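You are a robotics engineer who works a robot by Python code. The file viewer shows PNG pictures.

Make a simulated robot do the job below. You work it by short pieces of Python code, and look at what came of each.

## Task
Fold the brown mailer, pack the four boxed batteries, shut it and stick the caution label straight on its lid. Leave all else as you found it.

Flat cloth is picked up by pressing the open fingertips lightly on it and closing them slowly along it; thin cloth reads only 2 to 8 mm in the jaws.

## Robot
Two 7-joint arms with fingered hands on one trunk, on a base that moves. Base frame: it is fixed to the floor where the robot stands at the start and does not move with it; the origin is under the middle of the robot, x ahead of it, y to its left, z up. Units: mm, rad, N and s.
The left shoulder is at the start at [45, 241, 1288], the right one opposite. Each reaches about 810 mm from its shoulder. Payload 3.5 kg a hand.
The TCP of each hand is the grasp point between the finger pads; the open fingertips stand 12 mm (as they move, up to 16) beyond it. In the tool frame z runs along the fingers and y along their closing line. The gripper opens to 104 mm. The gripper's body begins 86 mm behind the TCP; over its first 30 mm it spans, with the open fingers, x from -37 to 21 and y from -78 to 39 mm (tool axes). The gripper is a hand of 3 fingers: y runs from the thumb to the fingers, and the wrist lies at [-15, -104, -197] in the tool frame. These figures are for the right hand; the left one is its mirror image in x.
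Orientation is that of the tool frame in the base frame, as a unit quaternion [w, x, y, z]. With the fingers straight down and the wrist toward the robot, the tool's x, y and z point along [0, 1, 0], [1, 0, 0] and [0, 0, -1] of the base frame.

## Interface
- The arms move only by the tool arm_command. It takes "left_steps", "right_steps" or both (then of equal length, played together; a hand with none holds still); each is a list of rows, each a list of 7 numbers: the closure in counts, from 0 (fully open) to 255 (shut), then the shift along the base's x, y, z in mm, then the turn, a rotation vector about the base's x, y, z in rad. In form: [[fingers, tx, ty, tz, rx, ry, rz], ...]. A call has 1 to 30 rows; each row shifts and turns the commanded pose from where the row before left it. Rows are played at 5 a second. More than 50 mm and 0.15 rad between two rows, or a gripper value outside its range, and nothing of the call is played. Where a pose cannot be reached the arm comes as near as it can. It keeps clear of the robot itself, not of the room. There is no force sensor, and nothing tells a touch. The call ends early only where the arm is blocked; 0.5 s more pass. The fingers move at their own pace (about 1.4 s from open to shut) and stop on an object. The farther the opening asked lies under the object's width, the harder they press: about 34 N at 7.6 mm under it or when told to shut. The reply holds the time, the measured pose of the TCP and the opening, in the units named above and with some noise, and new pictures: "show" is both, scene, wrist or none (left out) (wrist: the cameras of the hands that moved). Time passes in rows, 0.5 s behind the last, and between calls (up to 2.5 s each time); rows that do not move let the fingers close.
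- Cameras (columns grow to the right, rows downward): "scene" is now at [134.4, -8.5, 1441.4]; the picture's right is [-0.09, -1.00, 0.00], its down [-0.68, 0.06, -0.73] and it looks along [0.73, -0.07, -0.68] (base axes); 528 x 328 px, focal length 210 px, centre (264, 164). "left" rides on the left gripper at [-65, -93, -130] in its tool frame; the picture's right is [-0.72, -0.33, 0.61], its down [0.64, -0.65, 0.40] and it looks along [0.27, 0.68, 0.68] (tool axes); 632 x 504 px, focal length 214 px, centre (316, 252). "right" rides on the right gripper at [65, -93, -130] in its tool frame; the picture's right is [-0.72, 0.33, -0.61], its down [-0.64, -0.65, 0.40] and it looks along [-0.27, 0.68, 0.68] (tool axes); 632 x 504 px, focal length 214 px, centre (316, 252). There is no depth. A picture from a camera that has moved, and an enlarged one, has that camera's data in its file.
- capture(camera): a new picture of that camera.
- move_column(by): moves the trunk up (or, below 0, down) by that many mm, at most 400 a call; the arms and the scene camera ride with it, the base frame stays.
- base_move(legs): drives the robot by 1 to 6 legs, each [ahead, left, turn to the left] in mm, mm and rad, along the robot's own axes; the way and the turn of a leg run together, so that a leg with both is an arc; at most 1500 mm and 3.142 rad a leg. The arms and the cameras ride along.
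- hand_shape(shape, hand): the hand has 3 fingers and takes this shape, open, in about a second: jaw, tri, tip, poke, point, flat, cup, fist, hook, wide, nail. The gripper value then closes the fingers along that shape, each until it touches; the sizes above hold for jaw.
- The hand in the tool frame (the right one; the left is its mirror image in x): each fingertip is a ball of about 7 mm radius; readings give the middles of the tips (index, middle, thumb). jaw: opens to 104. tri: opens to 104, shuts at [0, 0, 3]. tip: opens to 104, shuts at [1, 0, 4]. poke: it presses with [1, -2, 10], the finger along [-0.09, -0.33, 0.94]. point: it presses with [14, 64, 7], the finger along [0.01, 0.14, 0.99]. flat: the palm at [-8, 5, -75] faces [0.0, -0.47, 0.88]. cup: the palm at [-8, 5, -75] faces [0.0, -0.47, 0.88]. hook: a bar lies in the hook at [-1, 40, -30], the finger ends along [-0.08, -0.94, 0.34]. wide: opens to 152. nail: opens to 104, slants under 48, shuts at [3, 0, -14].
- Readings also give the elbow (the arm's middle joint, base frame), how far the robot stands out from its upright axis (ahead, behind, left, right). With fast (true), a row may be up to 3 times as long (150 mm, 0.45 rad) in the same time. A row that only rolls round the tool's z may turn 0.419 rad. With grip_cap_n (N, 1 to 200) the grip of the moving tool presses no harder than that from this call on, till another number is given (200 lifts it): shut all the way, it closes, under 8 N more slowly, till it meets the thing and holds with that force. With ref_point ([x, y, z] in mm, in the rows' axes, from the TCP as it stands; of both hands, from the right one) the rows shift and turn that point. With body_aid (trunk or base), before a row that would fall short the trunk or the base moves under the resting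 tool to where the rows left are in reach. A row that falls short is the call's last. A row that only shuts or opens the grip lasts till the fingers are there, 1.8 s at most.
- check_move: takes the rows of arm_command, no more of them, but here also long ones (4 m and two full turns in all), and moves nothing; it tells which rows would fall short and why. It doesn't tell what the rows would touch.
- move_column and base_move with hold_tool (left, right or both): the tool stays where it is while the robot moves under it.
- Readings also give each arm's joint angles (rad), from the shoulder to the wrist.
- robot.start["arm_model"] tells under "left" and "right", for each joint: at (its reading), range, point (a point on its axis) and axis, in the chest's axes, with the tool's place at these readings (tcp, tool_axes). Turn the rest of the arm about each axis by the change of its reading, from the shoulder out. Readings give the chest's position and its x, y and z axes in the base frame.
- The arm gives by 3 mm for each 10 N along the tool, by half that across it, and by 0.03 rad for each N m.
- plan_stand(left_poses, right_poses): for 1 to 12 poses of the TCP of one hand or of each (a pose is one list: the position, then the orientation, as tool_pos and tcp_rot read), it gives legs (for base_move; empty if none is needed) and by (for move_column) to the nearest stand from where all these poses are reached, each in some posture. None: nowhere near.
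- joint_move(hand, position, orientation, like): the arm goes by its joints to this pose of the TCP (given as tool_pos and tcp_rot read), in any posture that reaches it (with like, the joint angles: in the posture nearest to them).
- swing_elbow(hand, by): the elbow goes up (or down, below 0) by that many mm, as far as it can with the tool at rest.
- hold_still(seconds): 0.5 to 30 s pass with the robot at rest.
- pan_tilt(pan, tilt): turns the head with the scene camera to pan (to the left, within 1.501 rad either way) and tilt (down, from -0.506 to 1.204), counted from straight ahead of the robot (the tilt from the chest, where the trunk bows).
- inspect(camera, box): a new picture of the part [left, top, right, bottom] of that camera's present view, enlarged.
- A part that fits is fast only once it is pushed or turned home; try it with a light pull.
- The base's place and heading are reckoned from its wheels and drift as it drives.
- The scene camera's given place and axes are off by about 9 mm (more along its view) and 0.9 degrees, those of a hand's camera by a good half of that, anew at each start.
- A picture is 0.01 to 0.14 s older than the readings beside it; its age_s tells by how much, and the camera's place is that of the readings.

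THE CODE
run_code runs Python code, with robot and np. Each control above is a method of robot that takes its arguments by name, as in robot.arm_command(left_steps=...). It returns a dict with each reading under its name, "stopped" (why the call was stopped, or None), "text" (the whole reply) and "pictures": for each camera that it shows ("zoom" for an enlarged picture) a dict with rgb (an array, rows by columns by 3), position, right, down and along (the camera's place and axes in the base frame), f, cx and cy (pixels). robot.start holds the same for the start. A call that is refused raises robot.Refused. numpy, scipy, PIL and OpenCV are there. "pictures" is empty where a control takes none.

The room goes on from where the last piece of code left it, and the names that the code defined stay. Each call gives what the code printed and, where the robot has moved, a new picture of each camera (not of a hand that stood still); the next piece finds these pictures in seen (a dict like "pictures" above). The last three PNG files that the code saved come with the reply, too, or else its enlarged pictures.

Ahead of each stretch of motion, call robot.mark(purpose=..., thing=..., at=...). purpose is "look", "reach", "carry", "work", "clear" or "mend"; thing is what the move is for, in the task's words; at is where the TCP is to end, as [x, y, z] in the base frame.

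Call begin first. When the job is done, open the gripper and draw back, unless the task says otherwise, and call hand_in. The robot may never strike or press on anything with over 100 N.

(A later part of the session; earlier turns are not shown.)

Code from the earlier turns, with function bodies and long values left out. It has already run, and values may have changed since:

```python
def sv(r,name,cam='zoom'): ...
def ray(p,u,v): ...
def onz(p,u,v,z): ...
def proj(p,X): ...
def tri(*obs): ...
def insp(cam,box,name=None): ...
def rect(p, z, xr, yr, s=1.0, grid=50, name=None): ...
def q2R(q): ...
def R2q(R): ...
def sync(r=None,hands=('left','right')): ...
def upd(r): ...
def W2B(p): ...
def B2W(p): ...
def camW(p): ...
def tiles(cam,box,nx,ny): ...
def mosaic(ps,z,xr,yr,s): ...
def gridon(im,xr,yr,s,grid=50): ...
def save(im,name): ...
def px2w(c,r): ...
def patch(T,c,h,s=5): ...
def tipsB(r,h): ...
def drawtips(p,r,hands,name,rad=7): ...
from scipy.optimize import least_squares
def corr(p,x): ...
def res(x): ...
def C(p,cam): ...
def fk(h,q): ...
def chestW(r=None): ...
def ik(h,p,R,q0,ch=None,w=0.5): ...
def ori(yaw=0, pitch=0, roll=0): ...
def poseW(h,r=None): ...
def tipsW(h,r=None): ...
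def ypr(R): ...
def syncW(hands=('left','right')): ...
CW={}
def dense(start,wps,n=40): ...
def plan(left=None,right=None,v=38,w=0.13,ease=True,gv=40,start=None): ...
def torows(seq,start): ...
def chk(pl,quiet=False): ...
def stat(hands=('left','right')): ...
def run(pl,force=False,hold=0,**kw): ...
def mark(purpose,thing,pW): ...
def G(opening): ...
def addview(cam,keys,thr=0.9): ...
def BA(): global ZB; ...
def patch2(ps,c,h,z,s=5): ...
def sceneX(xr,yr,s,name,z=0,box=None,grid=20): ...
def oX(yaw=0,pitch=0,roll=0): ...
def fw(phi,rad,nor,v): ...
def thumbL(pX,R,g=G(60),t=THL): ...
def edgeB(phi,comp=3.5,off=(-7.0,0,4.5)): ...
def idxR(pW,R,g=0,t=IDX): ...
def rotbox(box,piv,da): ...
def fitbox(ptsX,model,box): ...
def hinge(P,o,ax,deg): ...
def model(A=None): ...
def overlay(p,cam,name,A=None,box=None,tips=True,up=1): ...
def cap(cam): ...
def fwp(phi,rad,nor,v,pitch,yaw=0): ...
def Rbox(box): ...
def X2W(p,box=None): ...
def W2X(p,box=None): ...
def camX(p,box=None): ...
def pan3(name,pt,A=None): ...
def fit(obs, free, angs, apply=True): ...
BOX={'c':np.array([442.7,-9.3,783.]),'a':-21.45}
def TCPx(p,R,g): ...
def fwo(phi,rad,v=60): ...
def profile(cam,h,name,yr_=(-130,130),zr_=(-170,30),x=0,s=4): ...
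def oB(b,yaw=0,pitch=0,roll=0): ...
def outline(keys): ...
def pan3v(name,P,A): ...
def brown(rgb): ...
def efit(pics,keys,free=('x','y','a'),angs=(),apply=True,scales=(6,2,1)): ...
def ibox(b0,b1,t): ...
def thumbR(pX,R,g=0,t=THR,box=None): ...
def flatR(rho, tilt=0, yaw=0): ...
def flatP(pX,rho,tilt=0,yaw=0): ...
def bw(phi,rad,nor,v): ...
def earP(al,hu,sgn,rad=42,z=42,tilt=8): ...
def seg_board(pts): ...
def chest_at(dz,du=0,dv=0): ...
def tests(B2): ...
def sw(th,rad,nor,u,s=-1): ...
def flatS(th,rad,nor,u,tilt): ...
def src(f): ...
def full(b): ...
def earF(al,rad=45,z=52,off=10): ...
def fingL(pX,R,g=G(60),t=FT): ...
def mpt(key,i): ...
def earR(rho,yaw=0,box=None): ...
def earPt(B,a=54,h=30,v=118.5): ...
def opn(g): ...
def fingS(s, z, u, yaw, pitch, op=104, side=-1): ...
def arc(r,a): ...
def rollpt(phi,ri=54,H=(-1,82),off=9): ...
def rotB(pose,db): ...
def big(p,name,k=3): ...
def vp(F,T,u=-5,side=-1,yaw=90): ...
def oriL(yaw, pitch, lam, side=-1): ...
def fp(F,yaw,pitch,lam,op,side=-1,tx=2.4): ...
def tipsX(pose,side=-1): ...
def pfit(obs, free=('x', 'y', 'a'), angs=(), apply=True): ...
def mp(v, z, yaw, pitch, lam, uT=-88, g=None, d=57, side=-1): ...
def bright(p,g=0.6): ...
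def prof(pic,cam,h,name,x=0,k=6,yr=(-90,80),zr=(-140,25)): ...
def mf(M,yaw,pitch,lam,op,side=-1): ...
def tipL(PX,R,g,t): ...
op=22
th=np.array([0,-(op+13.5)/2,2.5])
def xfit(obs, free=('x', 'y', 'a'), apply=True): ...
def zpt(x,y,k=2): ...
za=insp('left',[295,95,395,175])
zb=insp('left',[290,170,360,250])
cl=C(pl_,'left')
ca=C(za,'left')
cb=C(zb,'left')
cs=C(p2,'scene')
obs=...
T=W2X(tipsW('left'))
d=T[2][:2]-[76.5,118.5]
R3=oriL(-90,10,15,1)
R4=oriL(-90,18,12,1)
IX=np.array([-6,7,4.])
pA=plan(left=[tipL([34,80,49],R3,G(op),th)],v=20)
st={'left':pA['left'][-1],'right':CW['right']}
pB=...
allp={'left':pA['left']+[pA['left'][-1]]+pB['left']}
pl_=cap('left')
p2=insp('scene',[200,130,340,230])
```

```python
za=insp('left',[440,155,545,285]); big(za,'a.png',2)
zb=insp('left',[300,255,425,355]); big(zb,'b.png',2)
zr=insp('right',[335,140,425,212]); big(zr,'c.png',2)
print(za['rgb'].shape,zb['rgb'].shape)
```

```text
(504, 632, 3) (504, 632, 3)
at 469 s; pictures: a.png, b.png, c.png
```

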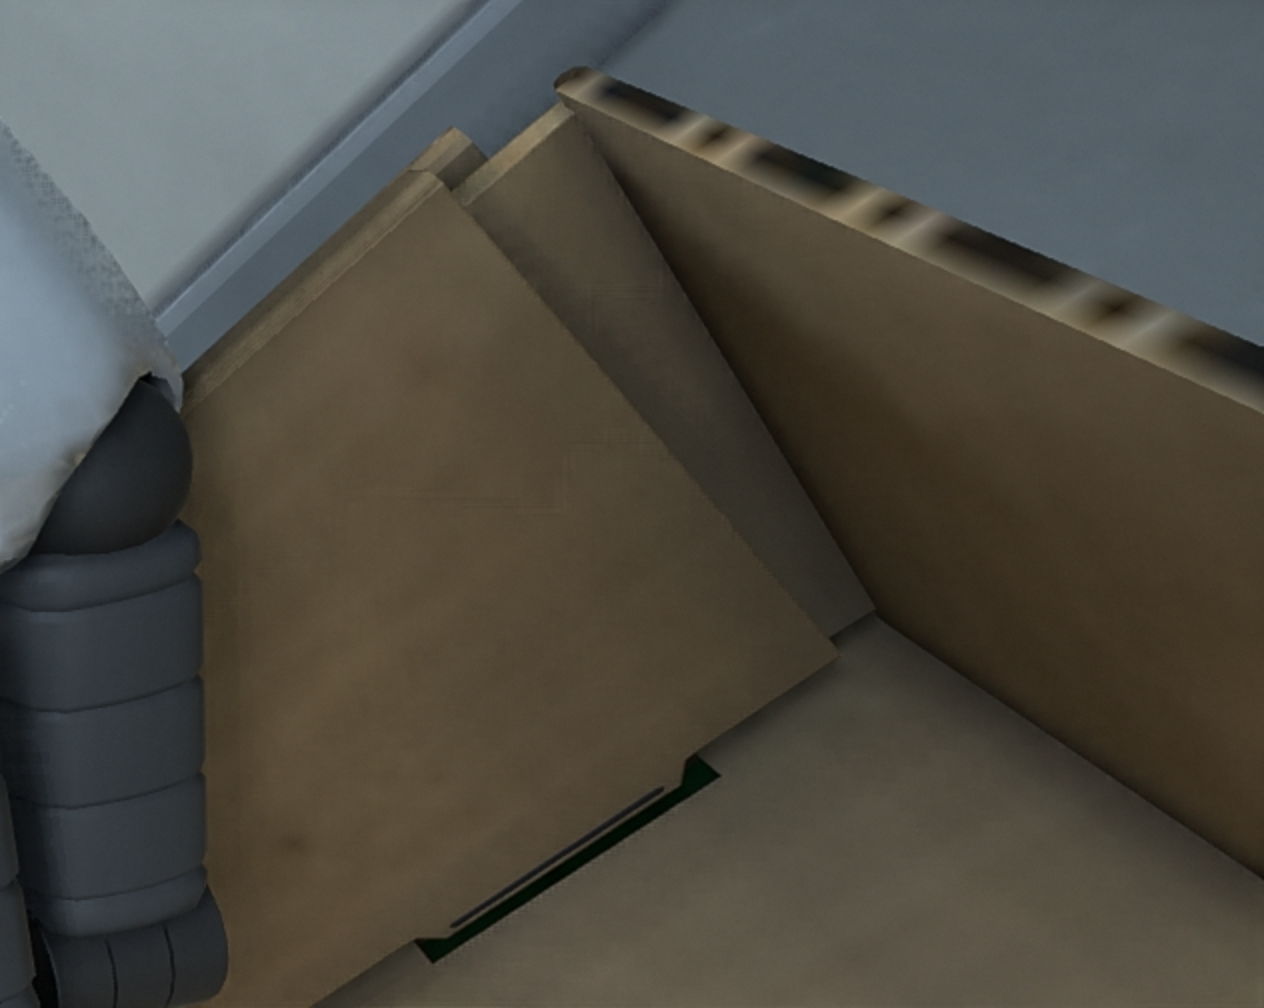

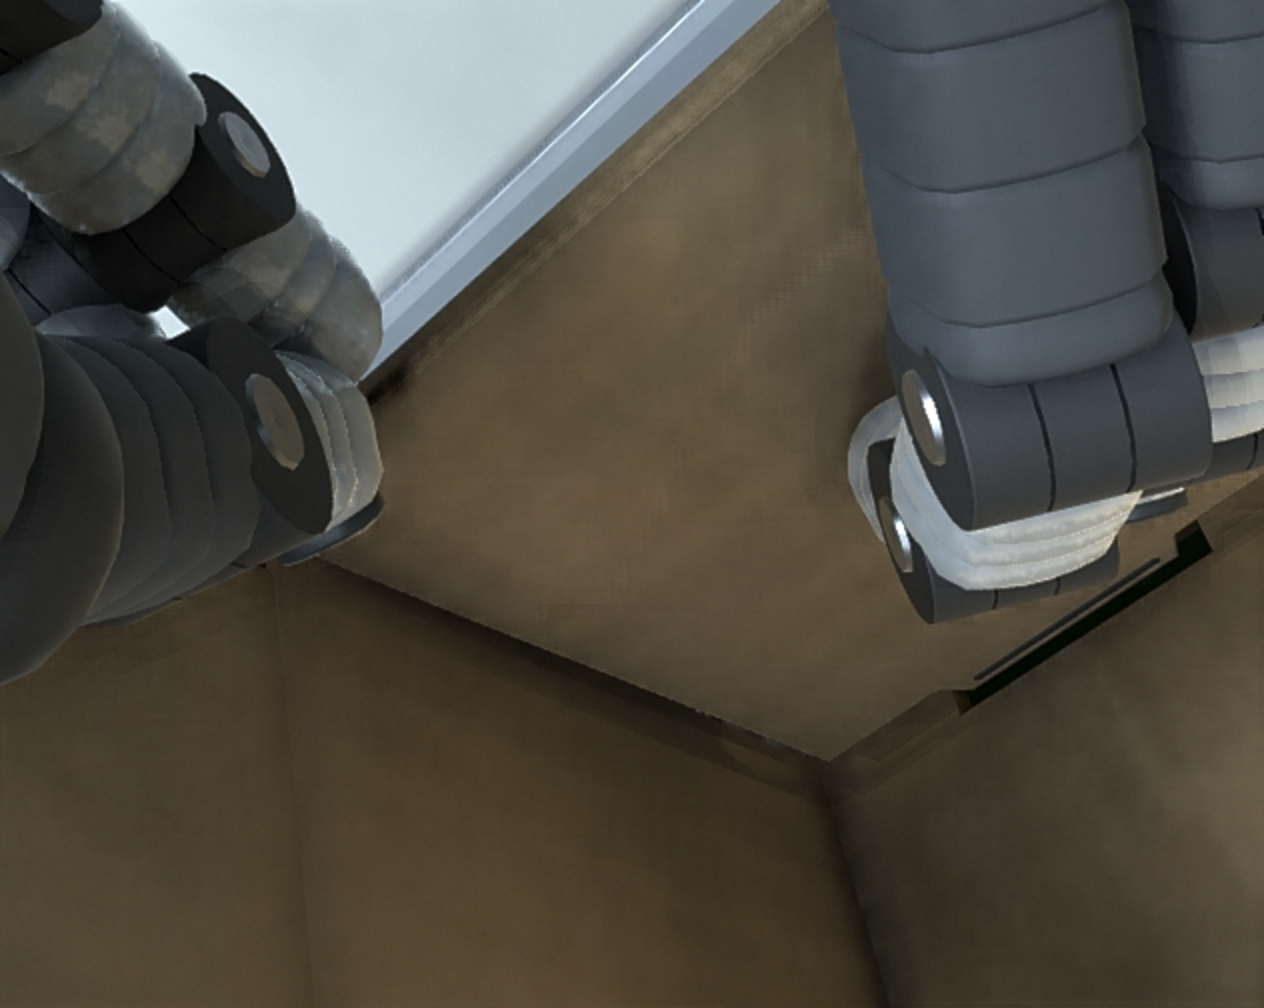

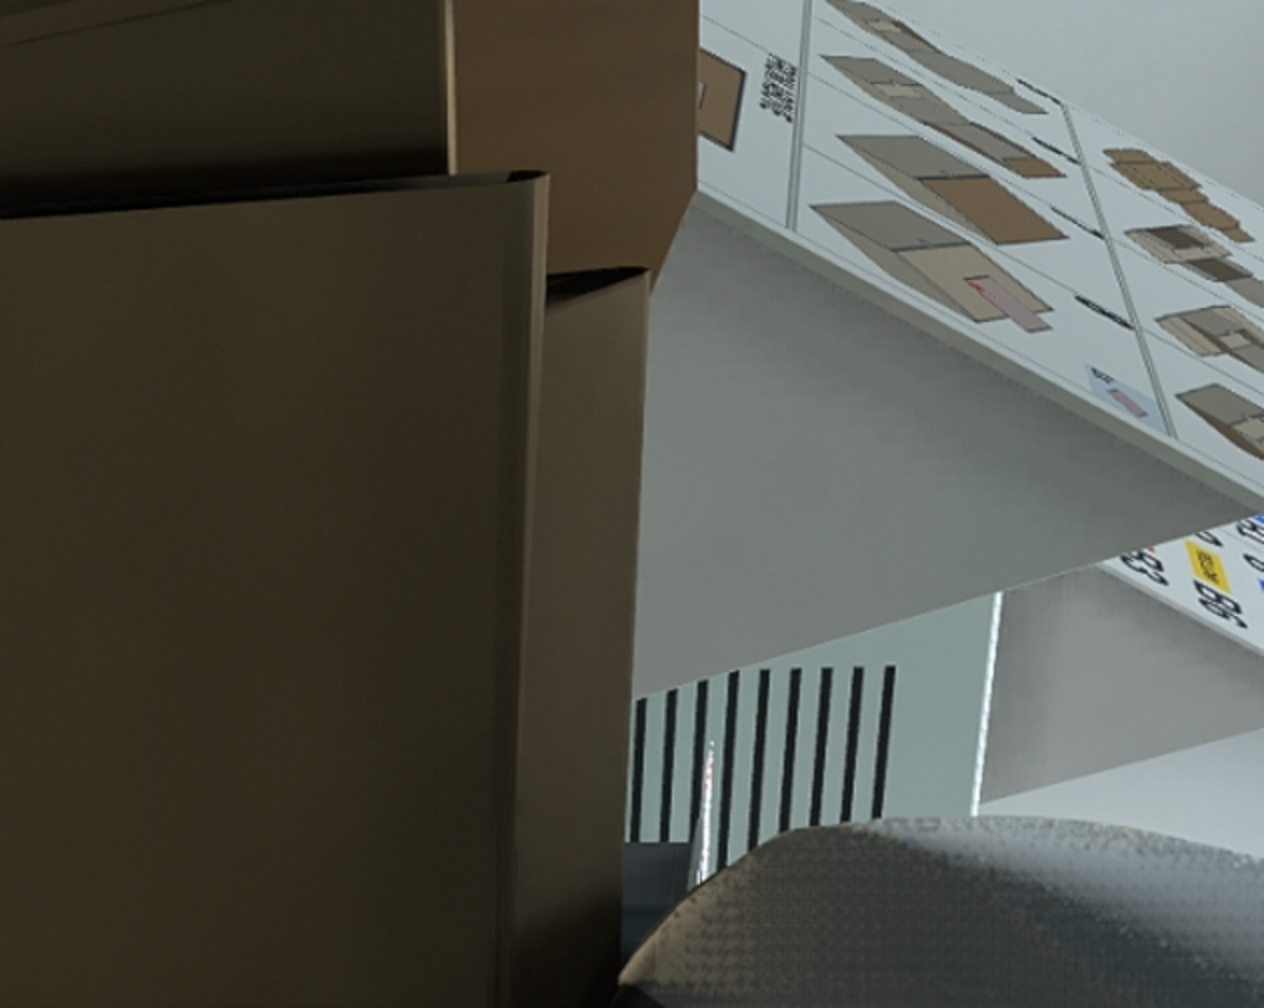

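```python
ca=C(za,'left'); cb=C(zb,'left'); cs=C(p2,'scene')
obs=[(ca,*zpt(720,776),[-56.5,-112.5,0]),(ca,*zpt(433,964),[-25,-112.5,0]),(cb,*zpt(1212,549),[25,-112.5,0]),(cb,*zpt(961,714),[56.5,-112.5,0]),
     (cs,*zpt(247,314),[25,112.5,0]),(cs,*zpt(235,405),[-25,112.5,0]),(cs,*zpt(253,261),[56.5,112.5,0]),(cs,*zpt(722,410),[-25,-112.5,0])]
xfit(obs[:4],('x','y','a','z'),apply=False);xfit(obs[4:],apply=False); xfit(obs[:4],apply=False); xfit(obs,apply=True)
print(W2X(tipsW('right')).round(1)); print(W2X(tipsW('left')).round(1))
print('cam',W2X(ca['position']).round(0))
# rays of features, cut with planes v=const
def onv(p,x,y,v):
    c,r=zpt(x,y); d=p['along']+p['right']*(c-p['cx'])/p['f']+p['down']*(r-p['cy'])/p['f']
    o=W2X(p['position']); d=W2X(p['position']+d)-o
    return (o+d*(v-o[1])/d[1]).round(1)
xfit(obs[:4],('x','y','a','z'),apply=False)
for nm,(x,y) in dict(tabtipF=(682,785),tabroot=(687,757),foot=(838,657),top=(445,187),slot=(720,776),earcorner=(875,609)).items():
    print(nm,[onv(ca,x,y,v).tolist() for v in (-112.5,-115,-117)])
```

```text
{'c': array([ 414.229, -108.19 ,  785.237]), 'a': -0.5818105583525786, 'rx': 0, 'ry': 0} [[-0.1, 0.1], [0.2, -0.3], [-0.2, 0.3], [0.1, -0.1]]
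{'c': array([ 415.444, -105.548,  783.   ]), 'a': -0.22594792119000595, 'rx': 0, 'ry': 0} [[0.2, 0.1], [0.6, 0.6], [0.4, -0.4], [-1.2, -0.1]]
{'c': array([ 414.775, -109.632,  783.   ]), 'a': -0.5968440573402707, 'rx': 0, 'ry': 0} [[-0.6, 0.6], [0.1, -0.1], [0.2, 0.1], [0.7, -0.4]]
{'c': array([ 414.747, -107.423,  783.   ]), 'a': -0.4042978829864101, 'rx': 0, 'ry': 0} [[0.6, 2.0], [1.1, 1.6], [0.8, 2.2], [1.2, 1.9], [2.1, 0.4], [2.4, 0.9], [2.4, -0.1], [0.7, 0.9]]
[[  14.4 -106.9   28.1]
 [  24.9 -107.9   37.7]
 [  19.2 -127.9   30.8]]
[[  43.7 -113.4   93.6]
 [  60.4 -108.8   97.6]
 [  48.7 -103.2   94.2]]
cam [-53.  15. 187.]
{'c': array([ 414.229, -108.19 ,  785.237]), 'a': -0.5818110709253956, 'rx': 0, 'ry': 0} [[-0.1, 0.1], [0.2, -0.3], [-0.2, 0.3], [0.1, -0.1]]
tabtipF [[-54.6, -112.5, 5.3], [-54.7, -115.0, 1.7], [-54.7, -117.0, -1.1]]
tabroot [[-56.8, -112.5, 8.5], [-56.8, -115.0, 5.0], [-56.9, -117.0, 2.2]]
foot [[-71.4, -112.5, 8.5], [-71.8, -115.0, 5.0], [-72.1, -117.0, 2.2]]
top [[-74.4, -112.5, 82.9], [-74.8, -115.0, 80.8], [-75.2, -117.0, 79.2]]
slot [[-57.5, -112.5, 3.2], [-57.6, -115.0, -0.4], [-57.6, -117.0, -3.3]]
earcorner [[-76.1, -112.5, 11.3], [-76.5, -115.0, 7.9], [-76.9, -117.0, 5.1]]
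at 469 s; pictures: none, as the robot has not moved
```

```python
BOX['c'][1]+=0.9
p,R,g=CW['left']
tgt=p+np.array([0,0,-13.])
mark('work','top of the right inner wall: press its tabs into the slots',tgt)
r=run(plan(left=[(tgt,R,g)],v=4,ease=False),hold=2)
print(r['text'][:200]); print(W2X(tipsW('left')).round(1),W2X(tipsW('right')).round(1))
za=insp('left',[440,155,545,285]); big(za,'a.png',2)
zb=insp('left',[300,255,425,355]); big(zb,'b.png',2)
zr=insp('right',[335,140,425,212]); big(zr,'c.png',2)
```

```text
left p [ 462.1 -211.9  867.3] ypr [-81.7  18.4  11.7] err [ 0.5 -0.7 -0.4] rot err [ 0.  -0.3  0.4] open 0.3 tips [[-5.8, 3.1, 2.8], [11.5, 2.3, 2.0], [1.7, 1.9, -0.3]] q [ 1.13  0.18 -1.35  1.22  1.48 -0.57 -0.8 ] elbow [ 254.  163. 1061.]
time_s: 470.7
left_tool_pos: [664.2, -675.4, 867.3]
left_tcp_rot: [0.138, 0.968, 0.164, 0.128]
left_opening: 0.3
left_shape: jaw
left_fingertips: [[-5.8, 3.1, 2.8], [11.5, 2.3, 2.0], [1.7, 1.9, -0.3]]
[[  43.4 -109.7   81.5]
 [  59.9 -106.1   85.5]
 [  49.8 -106.5   85.5]] [[  14.4 -107.8   27.9]
 [  26.5 -110.1   37.5]
 [  19.1 -128.7   30.6]]
at 471 s; pictures: scene, left, a.png, b.png, c.png
```

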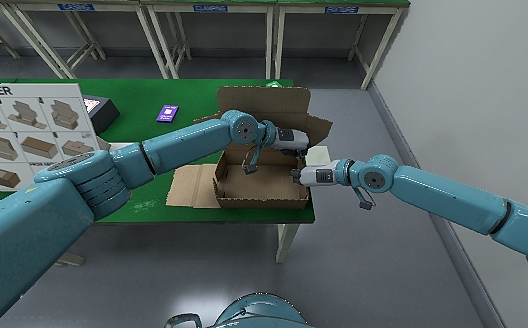

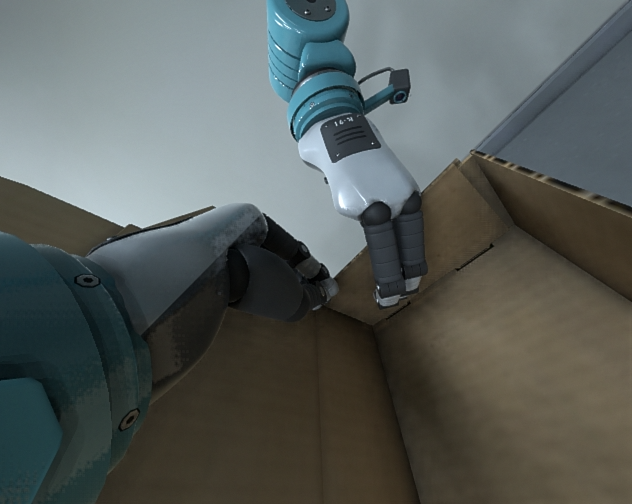

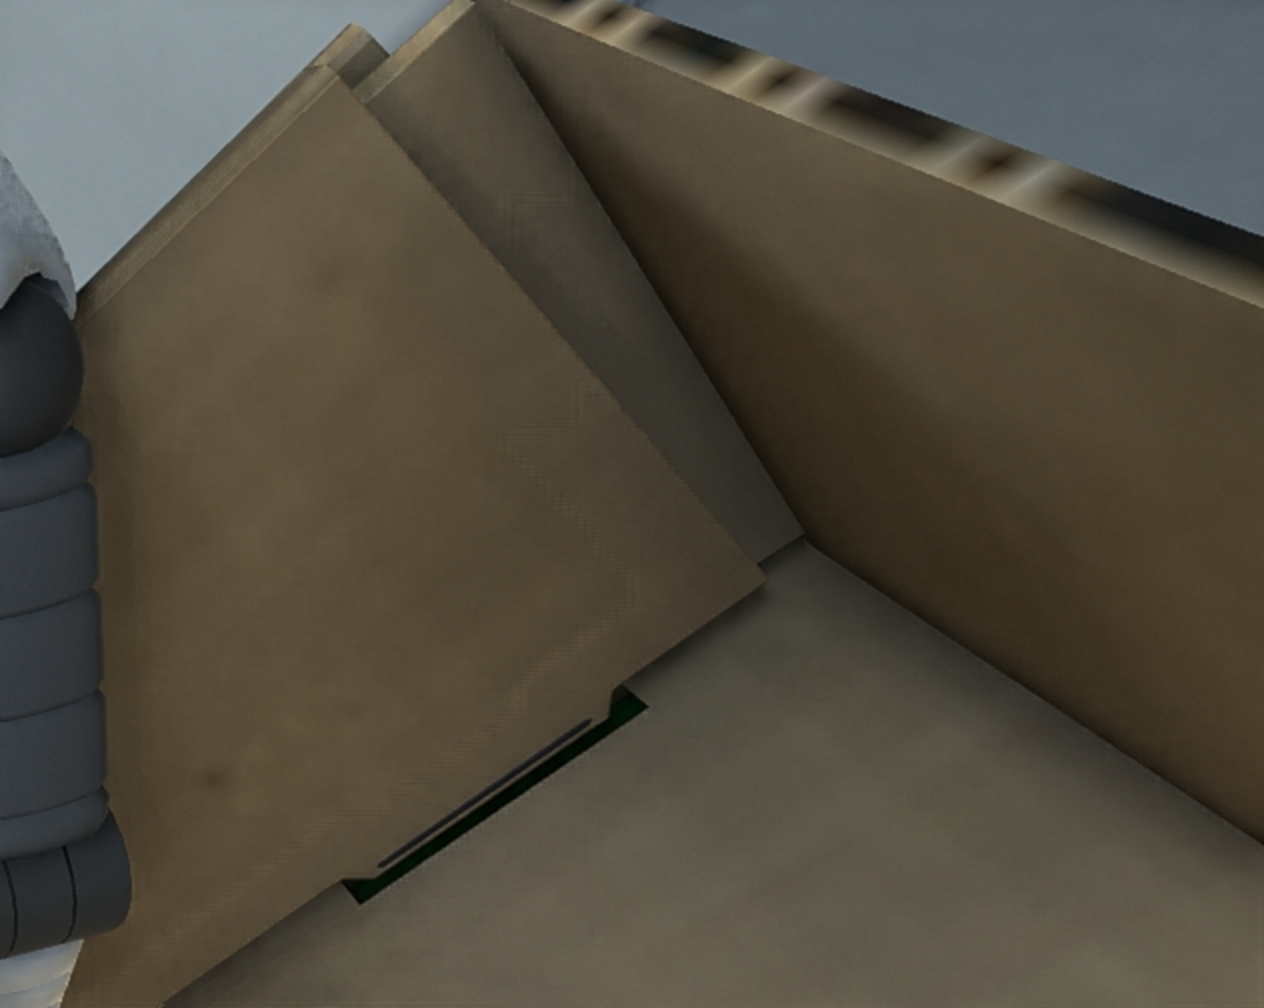

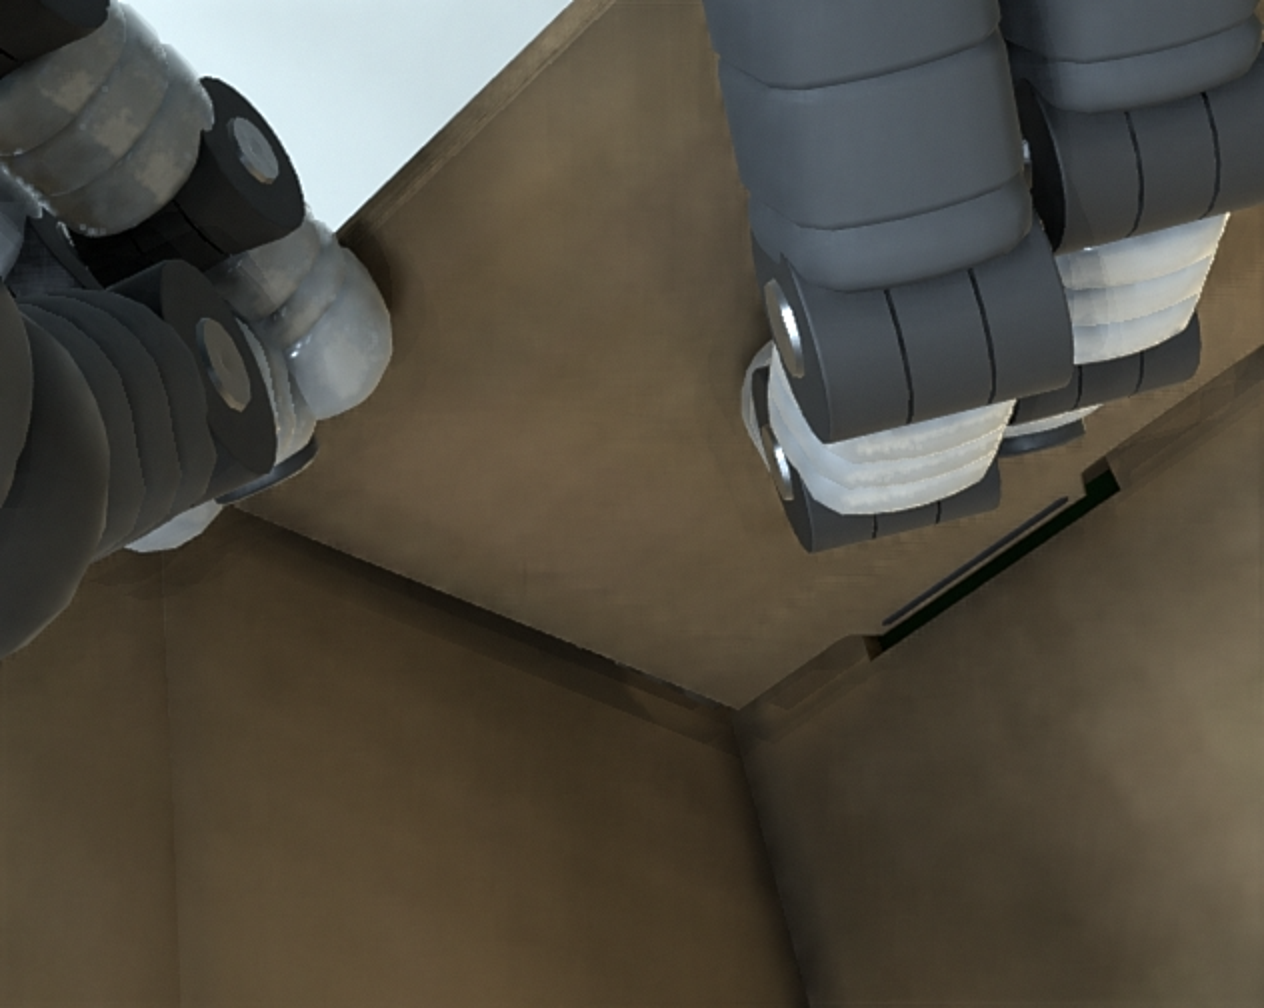

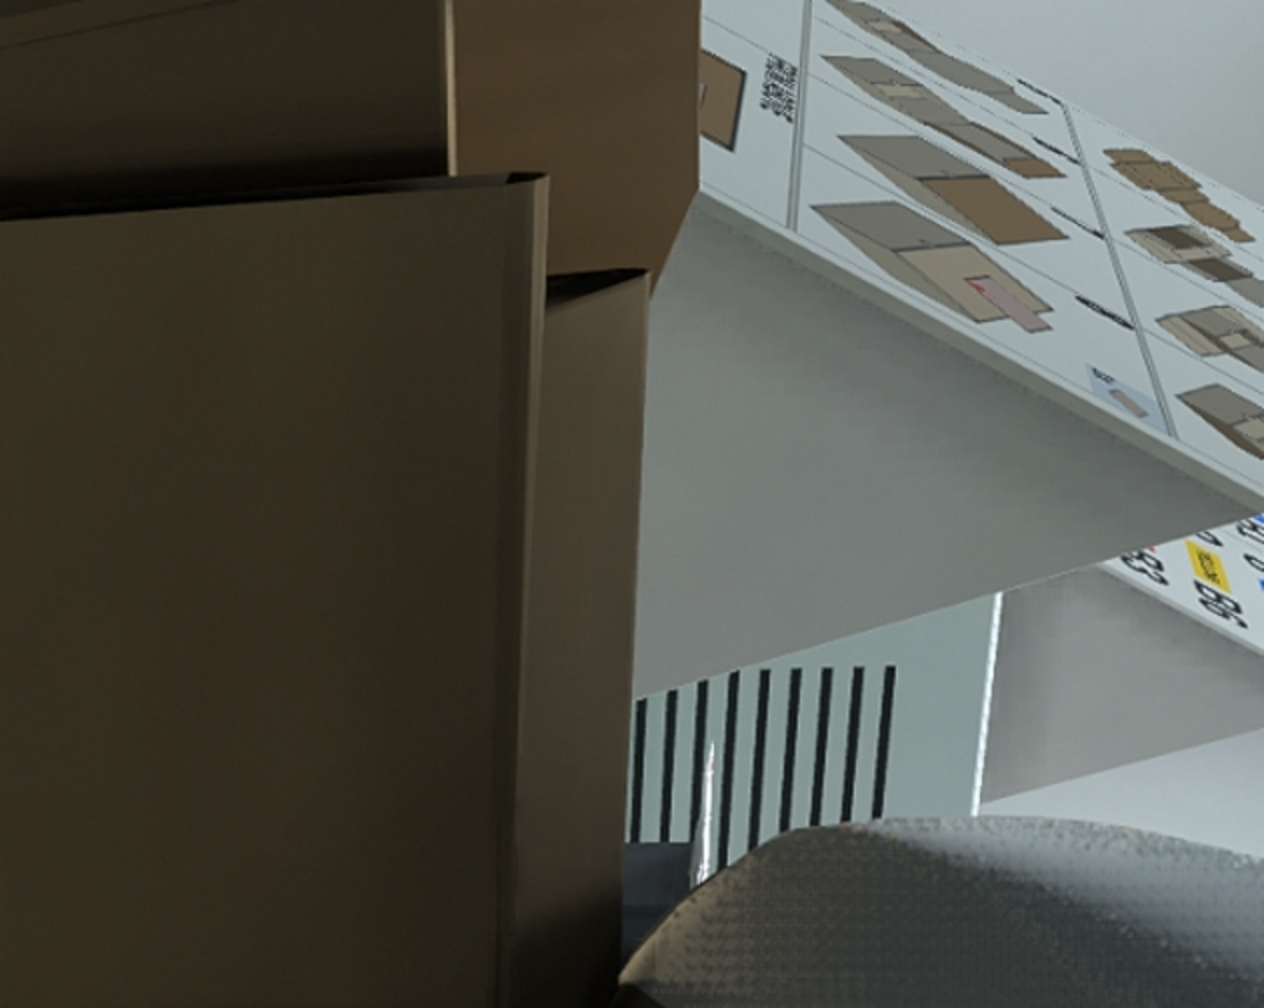

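```python
p,R,g=CW['left']
# hand offset without load is about (1,-2.6,-0.6); index now at v=-109.7 with offset -0.7
dv=-118-(-109.7-1.9)
a=p+np.array([0,-1,10.]); b=p+np.array([0,dv,11.]); c=p+np.array([0,dv,-1.])
mark('mend','top of the right inner wall: press its tabs into the slots',c)
pl=plan(left=[(a,R,g),(b,R,g)],v=8,ease=False)
pl['left']+=plan(left=[(c,R,g)],v=4,ease=False,start={'left':pl['left'][-1]})['left']
r=run(pl,hold=2)
print(W2X(tipsW('left')).round(1),W2X(tipsW('right')).round(1))
za=insp('left',[440,150,545,280]); big(za,'a.png',2)
zb=insp('left',[300,255,425,355]); big(zb,'b.png',2)
zr=insp('right',[335,140,425,212]); big(zr,'c.png',2)
```

```text
left p [ 462.7 -219.1  871.1] ypr [-81.6  18.7  11.5] err [ 1.1 -1.4  4.4] rot err [-0.3 -0.1  0.4] open 0.3 tips [[-6.1, 4.8, 3.5], [10.8, 1.7, 3.5], [1.4, -0.3, 0.9]] q [ 1.15  0.16 -1.36  1.2   1.5  -0.55 -0.8 ] elbow [ 257.  159. 1066.]
[[  44.1 -118.7   85.1]
 [  60.2 -113.2   87.5]
 [  50.3 -112.    87.4]] [[  14.1 -107.6   27.9]
 [  26.2 -109.9   37.5]
 [  19.2 -130.1   31. ]]
at 473 s; pictures: scene, left, a.png, b.png, c.png
```

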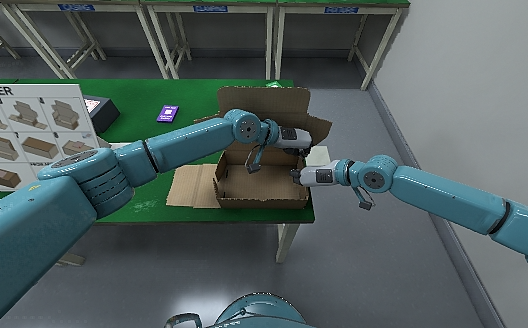

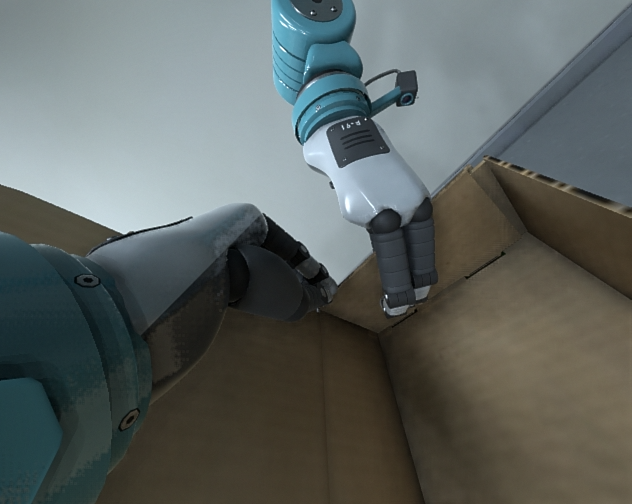

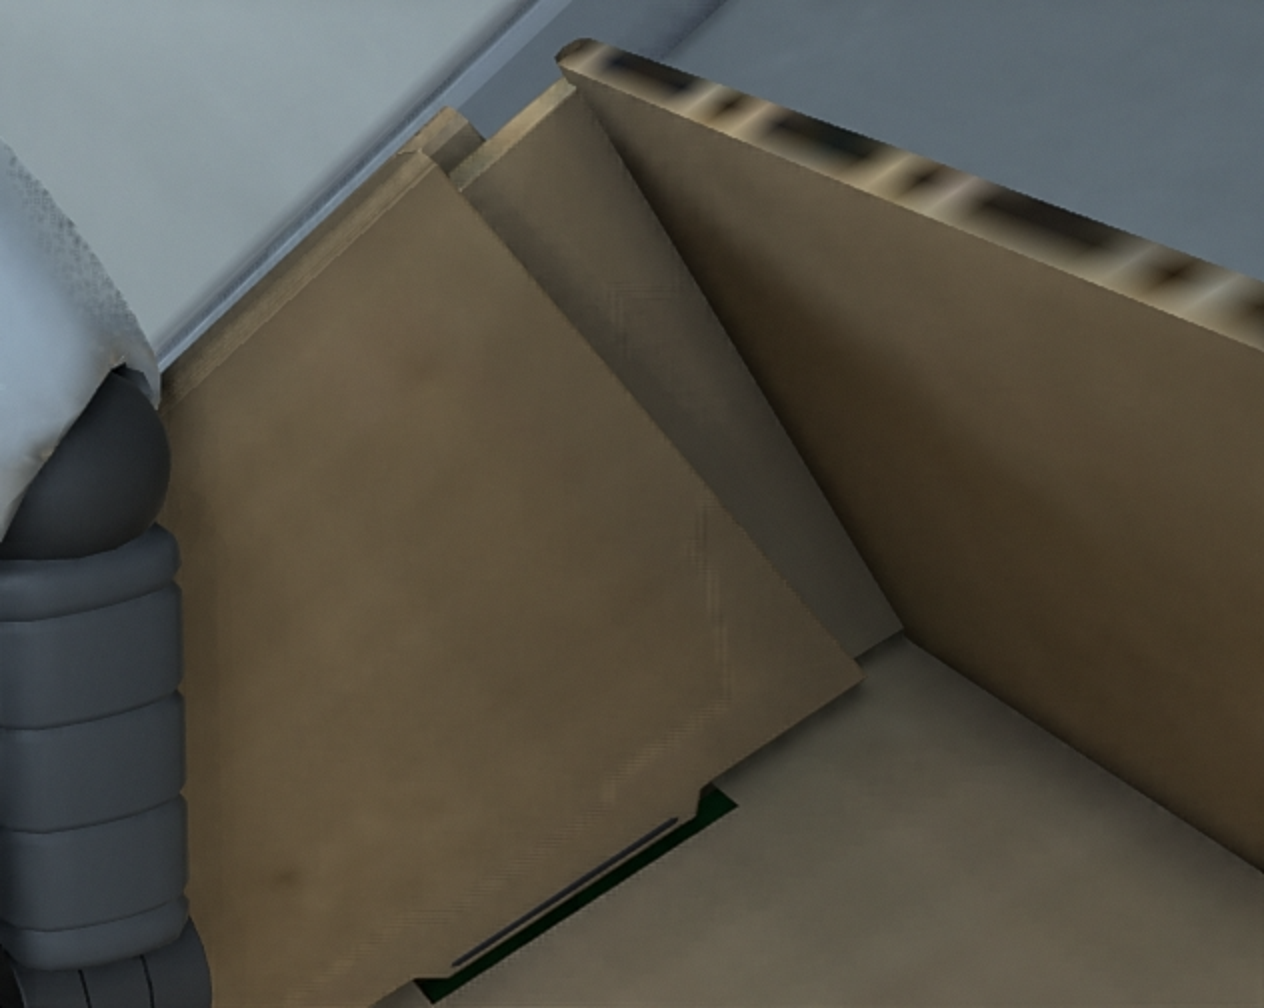

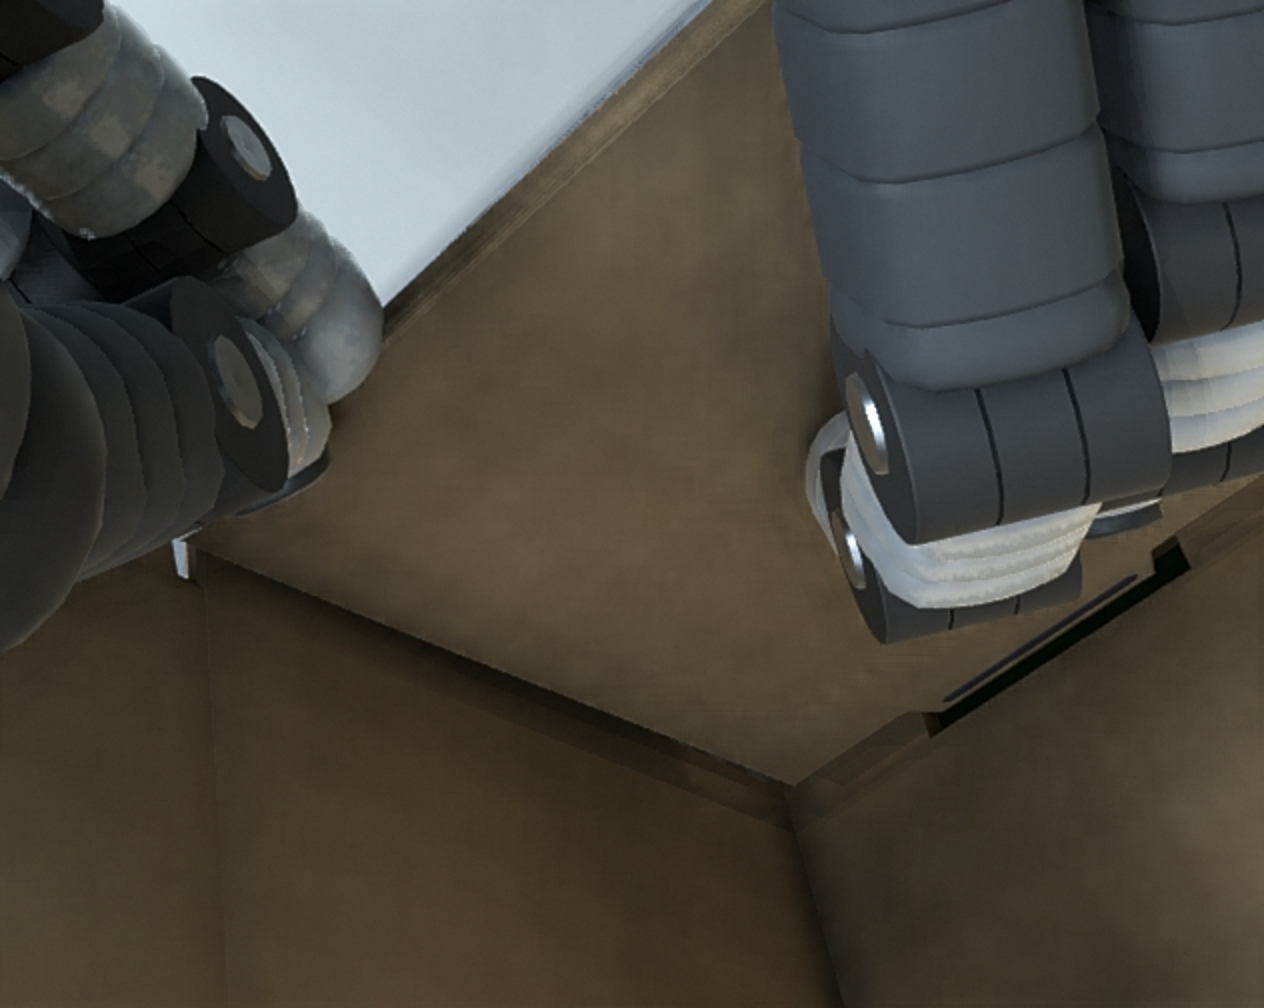

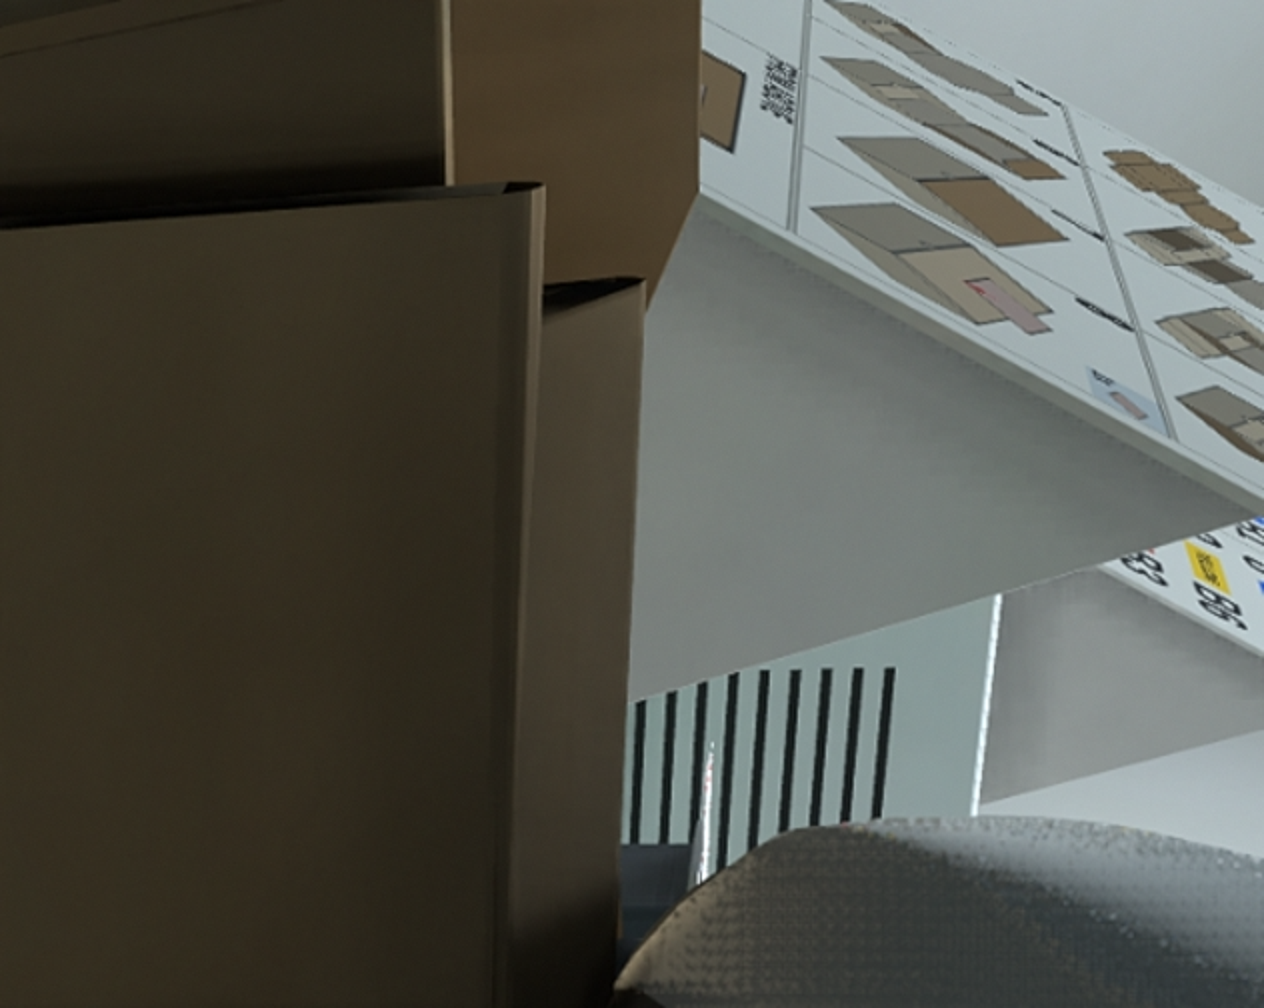

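```python
p,R,g=CW['left']; q,Rq,gq=CW['right']
mark('work','top of the right inner wall: press its tabs into the slots',p+[0,0,-5.])
r=run(plan(left=[(p+np.array([0,0,-5.]),R,g)],right=[(q+np.array([0,0,-3.]),Rq,gq)],v=2.5,ease=False),hold=2)
print(W2X(tipsW('left')).round(1),W2X(tipsW('right')).round(1))
za=insp('left',[440,150,545,280]); big(za,'a.png',2)
zb=insp('left',[300,255,425,355]); big(zb,'b.png',2)
zr=insp('right',[335,140,425,212]); big(zr,'c.png',2)
print(r['text'])
```

```text
left p [ 462.8 -218.9  871. ] ypr [-81.6  19.1  11.7] err [ 1.3 -1.2  9.3] rot err [-0.7 -0.4  0.3] open 0.3 tips [[-7.4, 5.0, 5.1], [10.9, 2.8, 4.2], [0.6, -0.8, 2.6]] q [ 1.14  0.16 -1.36  1.19  1.5  -0.55 -0.82] elbow [ 255.  157. 1067.]
right p [ 431.1 -230.2  815.4] ypr [ 95.5   3.8 -39.8] err [ 0.7 -0.2  1.4] rot err [-0.1  0.1 -0.2] open 12.0 tips [[4.4, 16.9, 3.9], [-10.8, 13.3, 3.9], [-0.2, -6.3, 2.6]] q [ 0.83  0.84 -1.25  1.73  1.29 -0.4  -1.3 ] elbow [ 144. -547. 1053.]
[[  43.3 -119.3   83.4]
 [  60.7 -114.3   87.2]
 [  50.  -111.9   85.5]] [[  13.9 -106.7   27.5]
 [  26.  -109.1   37. ]
 [  20.  -129.4   30.2]]
time_s: 473.9
left_tool_pos: [666.5, -682.0, 871.0]
left_tcp_rot: [0.144, 0.967, 0.164, 0.129]
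left_opening: 0.3
left_shape: jaw
left_fingertips: [[-7.4, 5.0, 5.1], [10.9, 2.8, 4.2], [0.6, -0.8, 2.6]]
left_joint angles: [1.141, 0.159, -1.36, 1.189, 1.504, -0.548, -0.82]
left_elbow: [380.4, -361.3, 1066.6]
right_tool_pos: [638.1, -700.1, 815.4]
right_tcp_rot: [0.331, -0.161, 0.926, 0.085]
right_opening: 12.0
right_shape: jaw
right_fingertips: [[4.4, 16.9, 3.9], [-10.8, 13.3, 3.9], [-0.2, -6.3, 2.6]]
right_joint angles: [0.829, 0.836, -1.251, 1.73, 1.29, -0.398, -1.297]
right_elbow: [428.0, -1072.5, 1052.9]
left joints allow a turn about the tool's z of: [0.698, 0.0]
right joints allow a turn about the tool's z of: [1.396, -3.84]
trunk travel left (down, up): [-312.0, 442.0]
robot x, y, heading: [121.3, -689.3, 0.221]
stands out: [556.0, 240.0, 331.0, 518.0]
chest position: [163.2, -677.3, 1217.1]
chest axes: [[0.9682, 0.2212, -0.1165], [-0.2227, 0.9749, -0.0001], [0.1136, 0.0261, 0.9932]]
head pan, tilt: [0.002, 0.951]
at 474 s; pictures: scene, a.png, b.png, c.png
```

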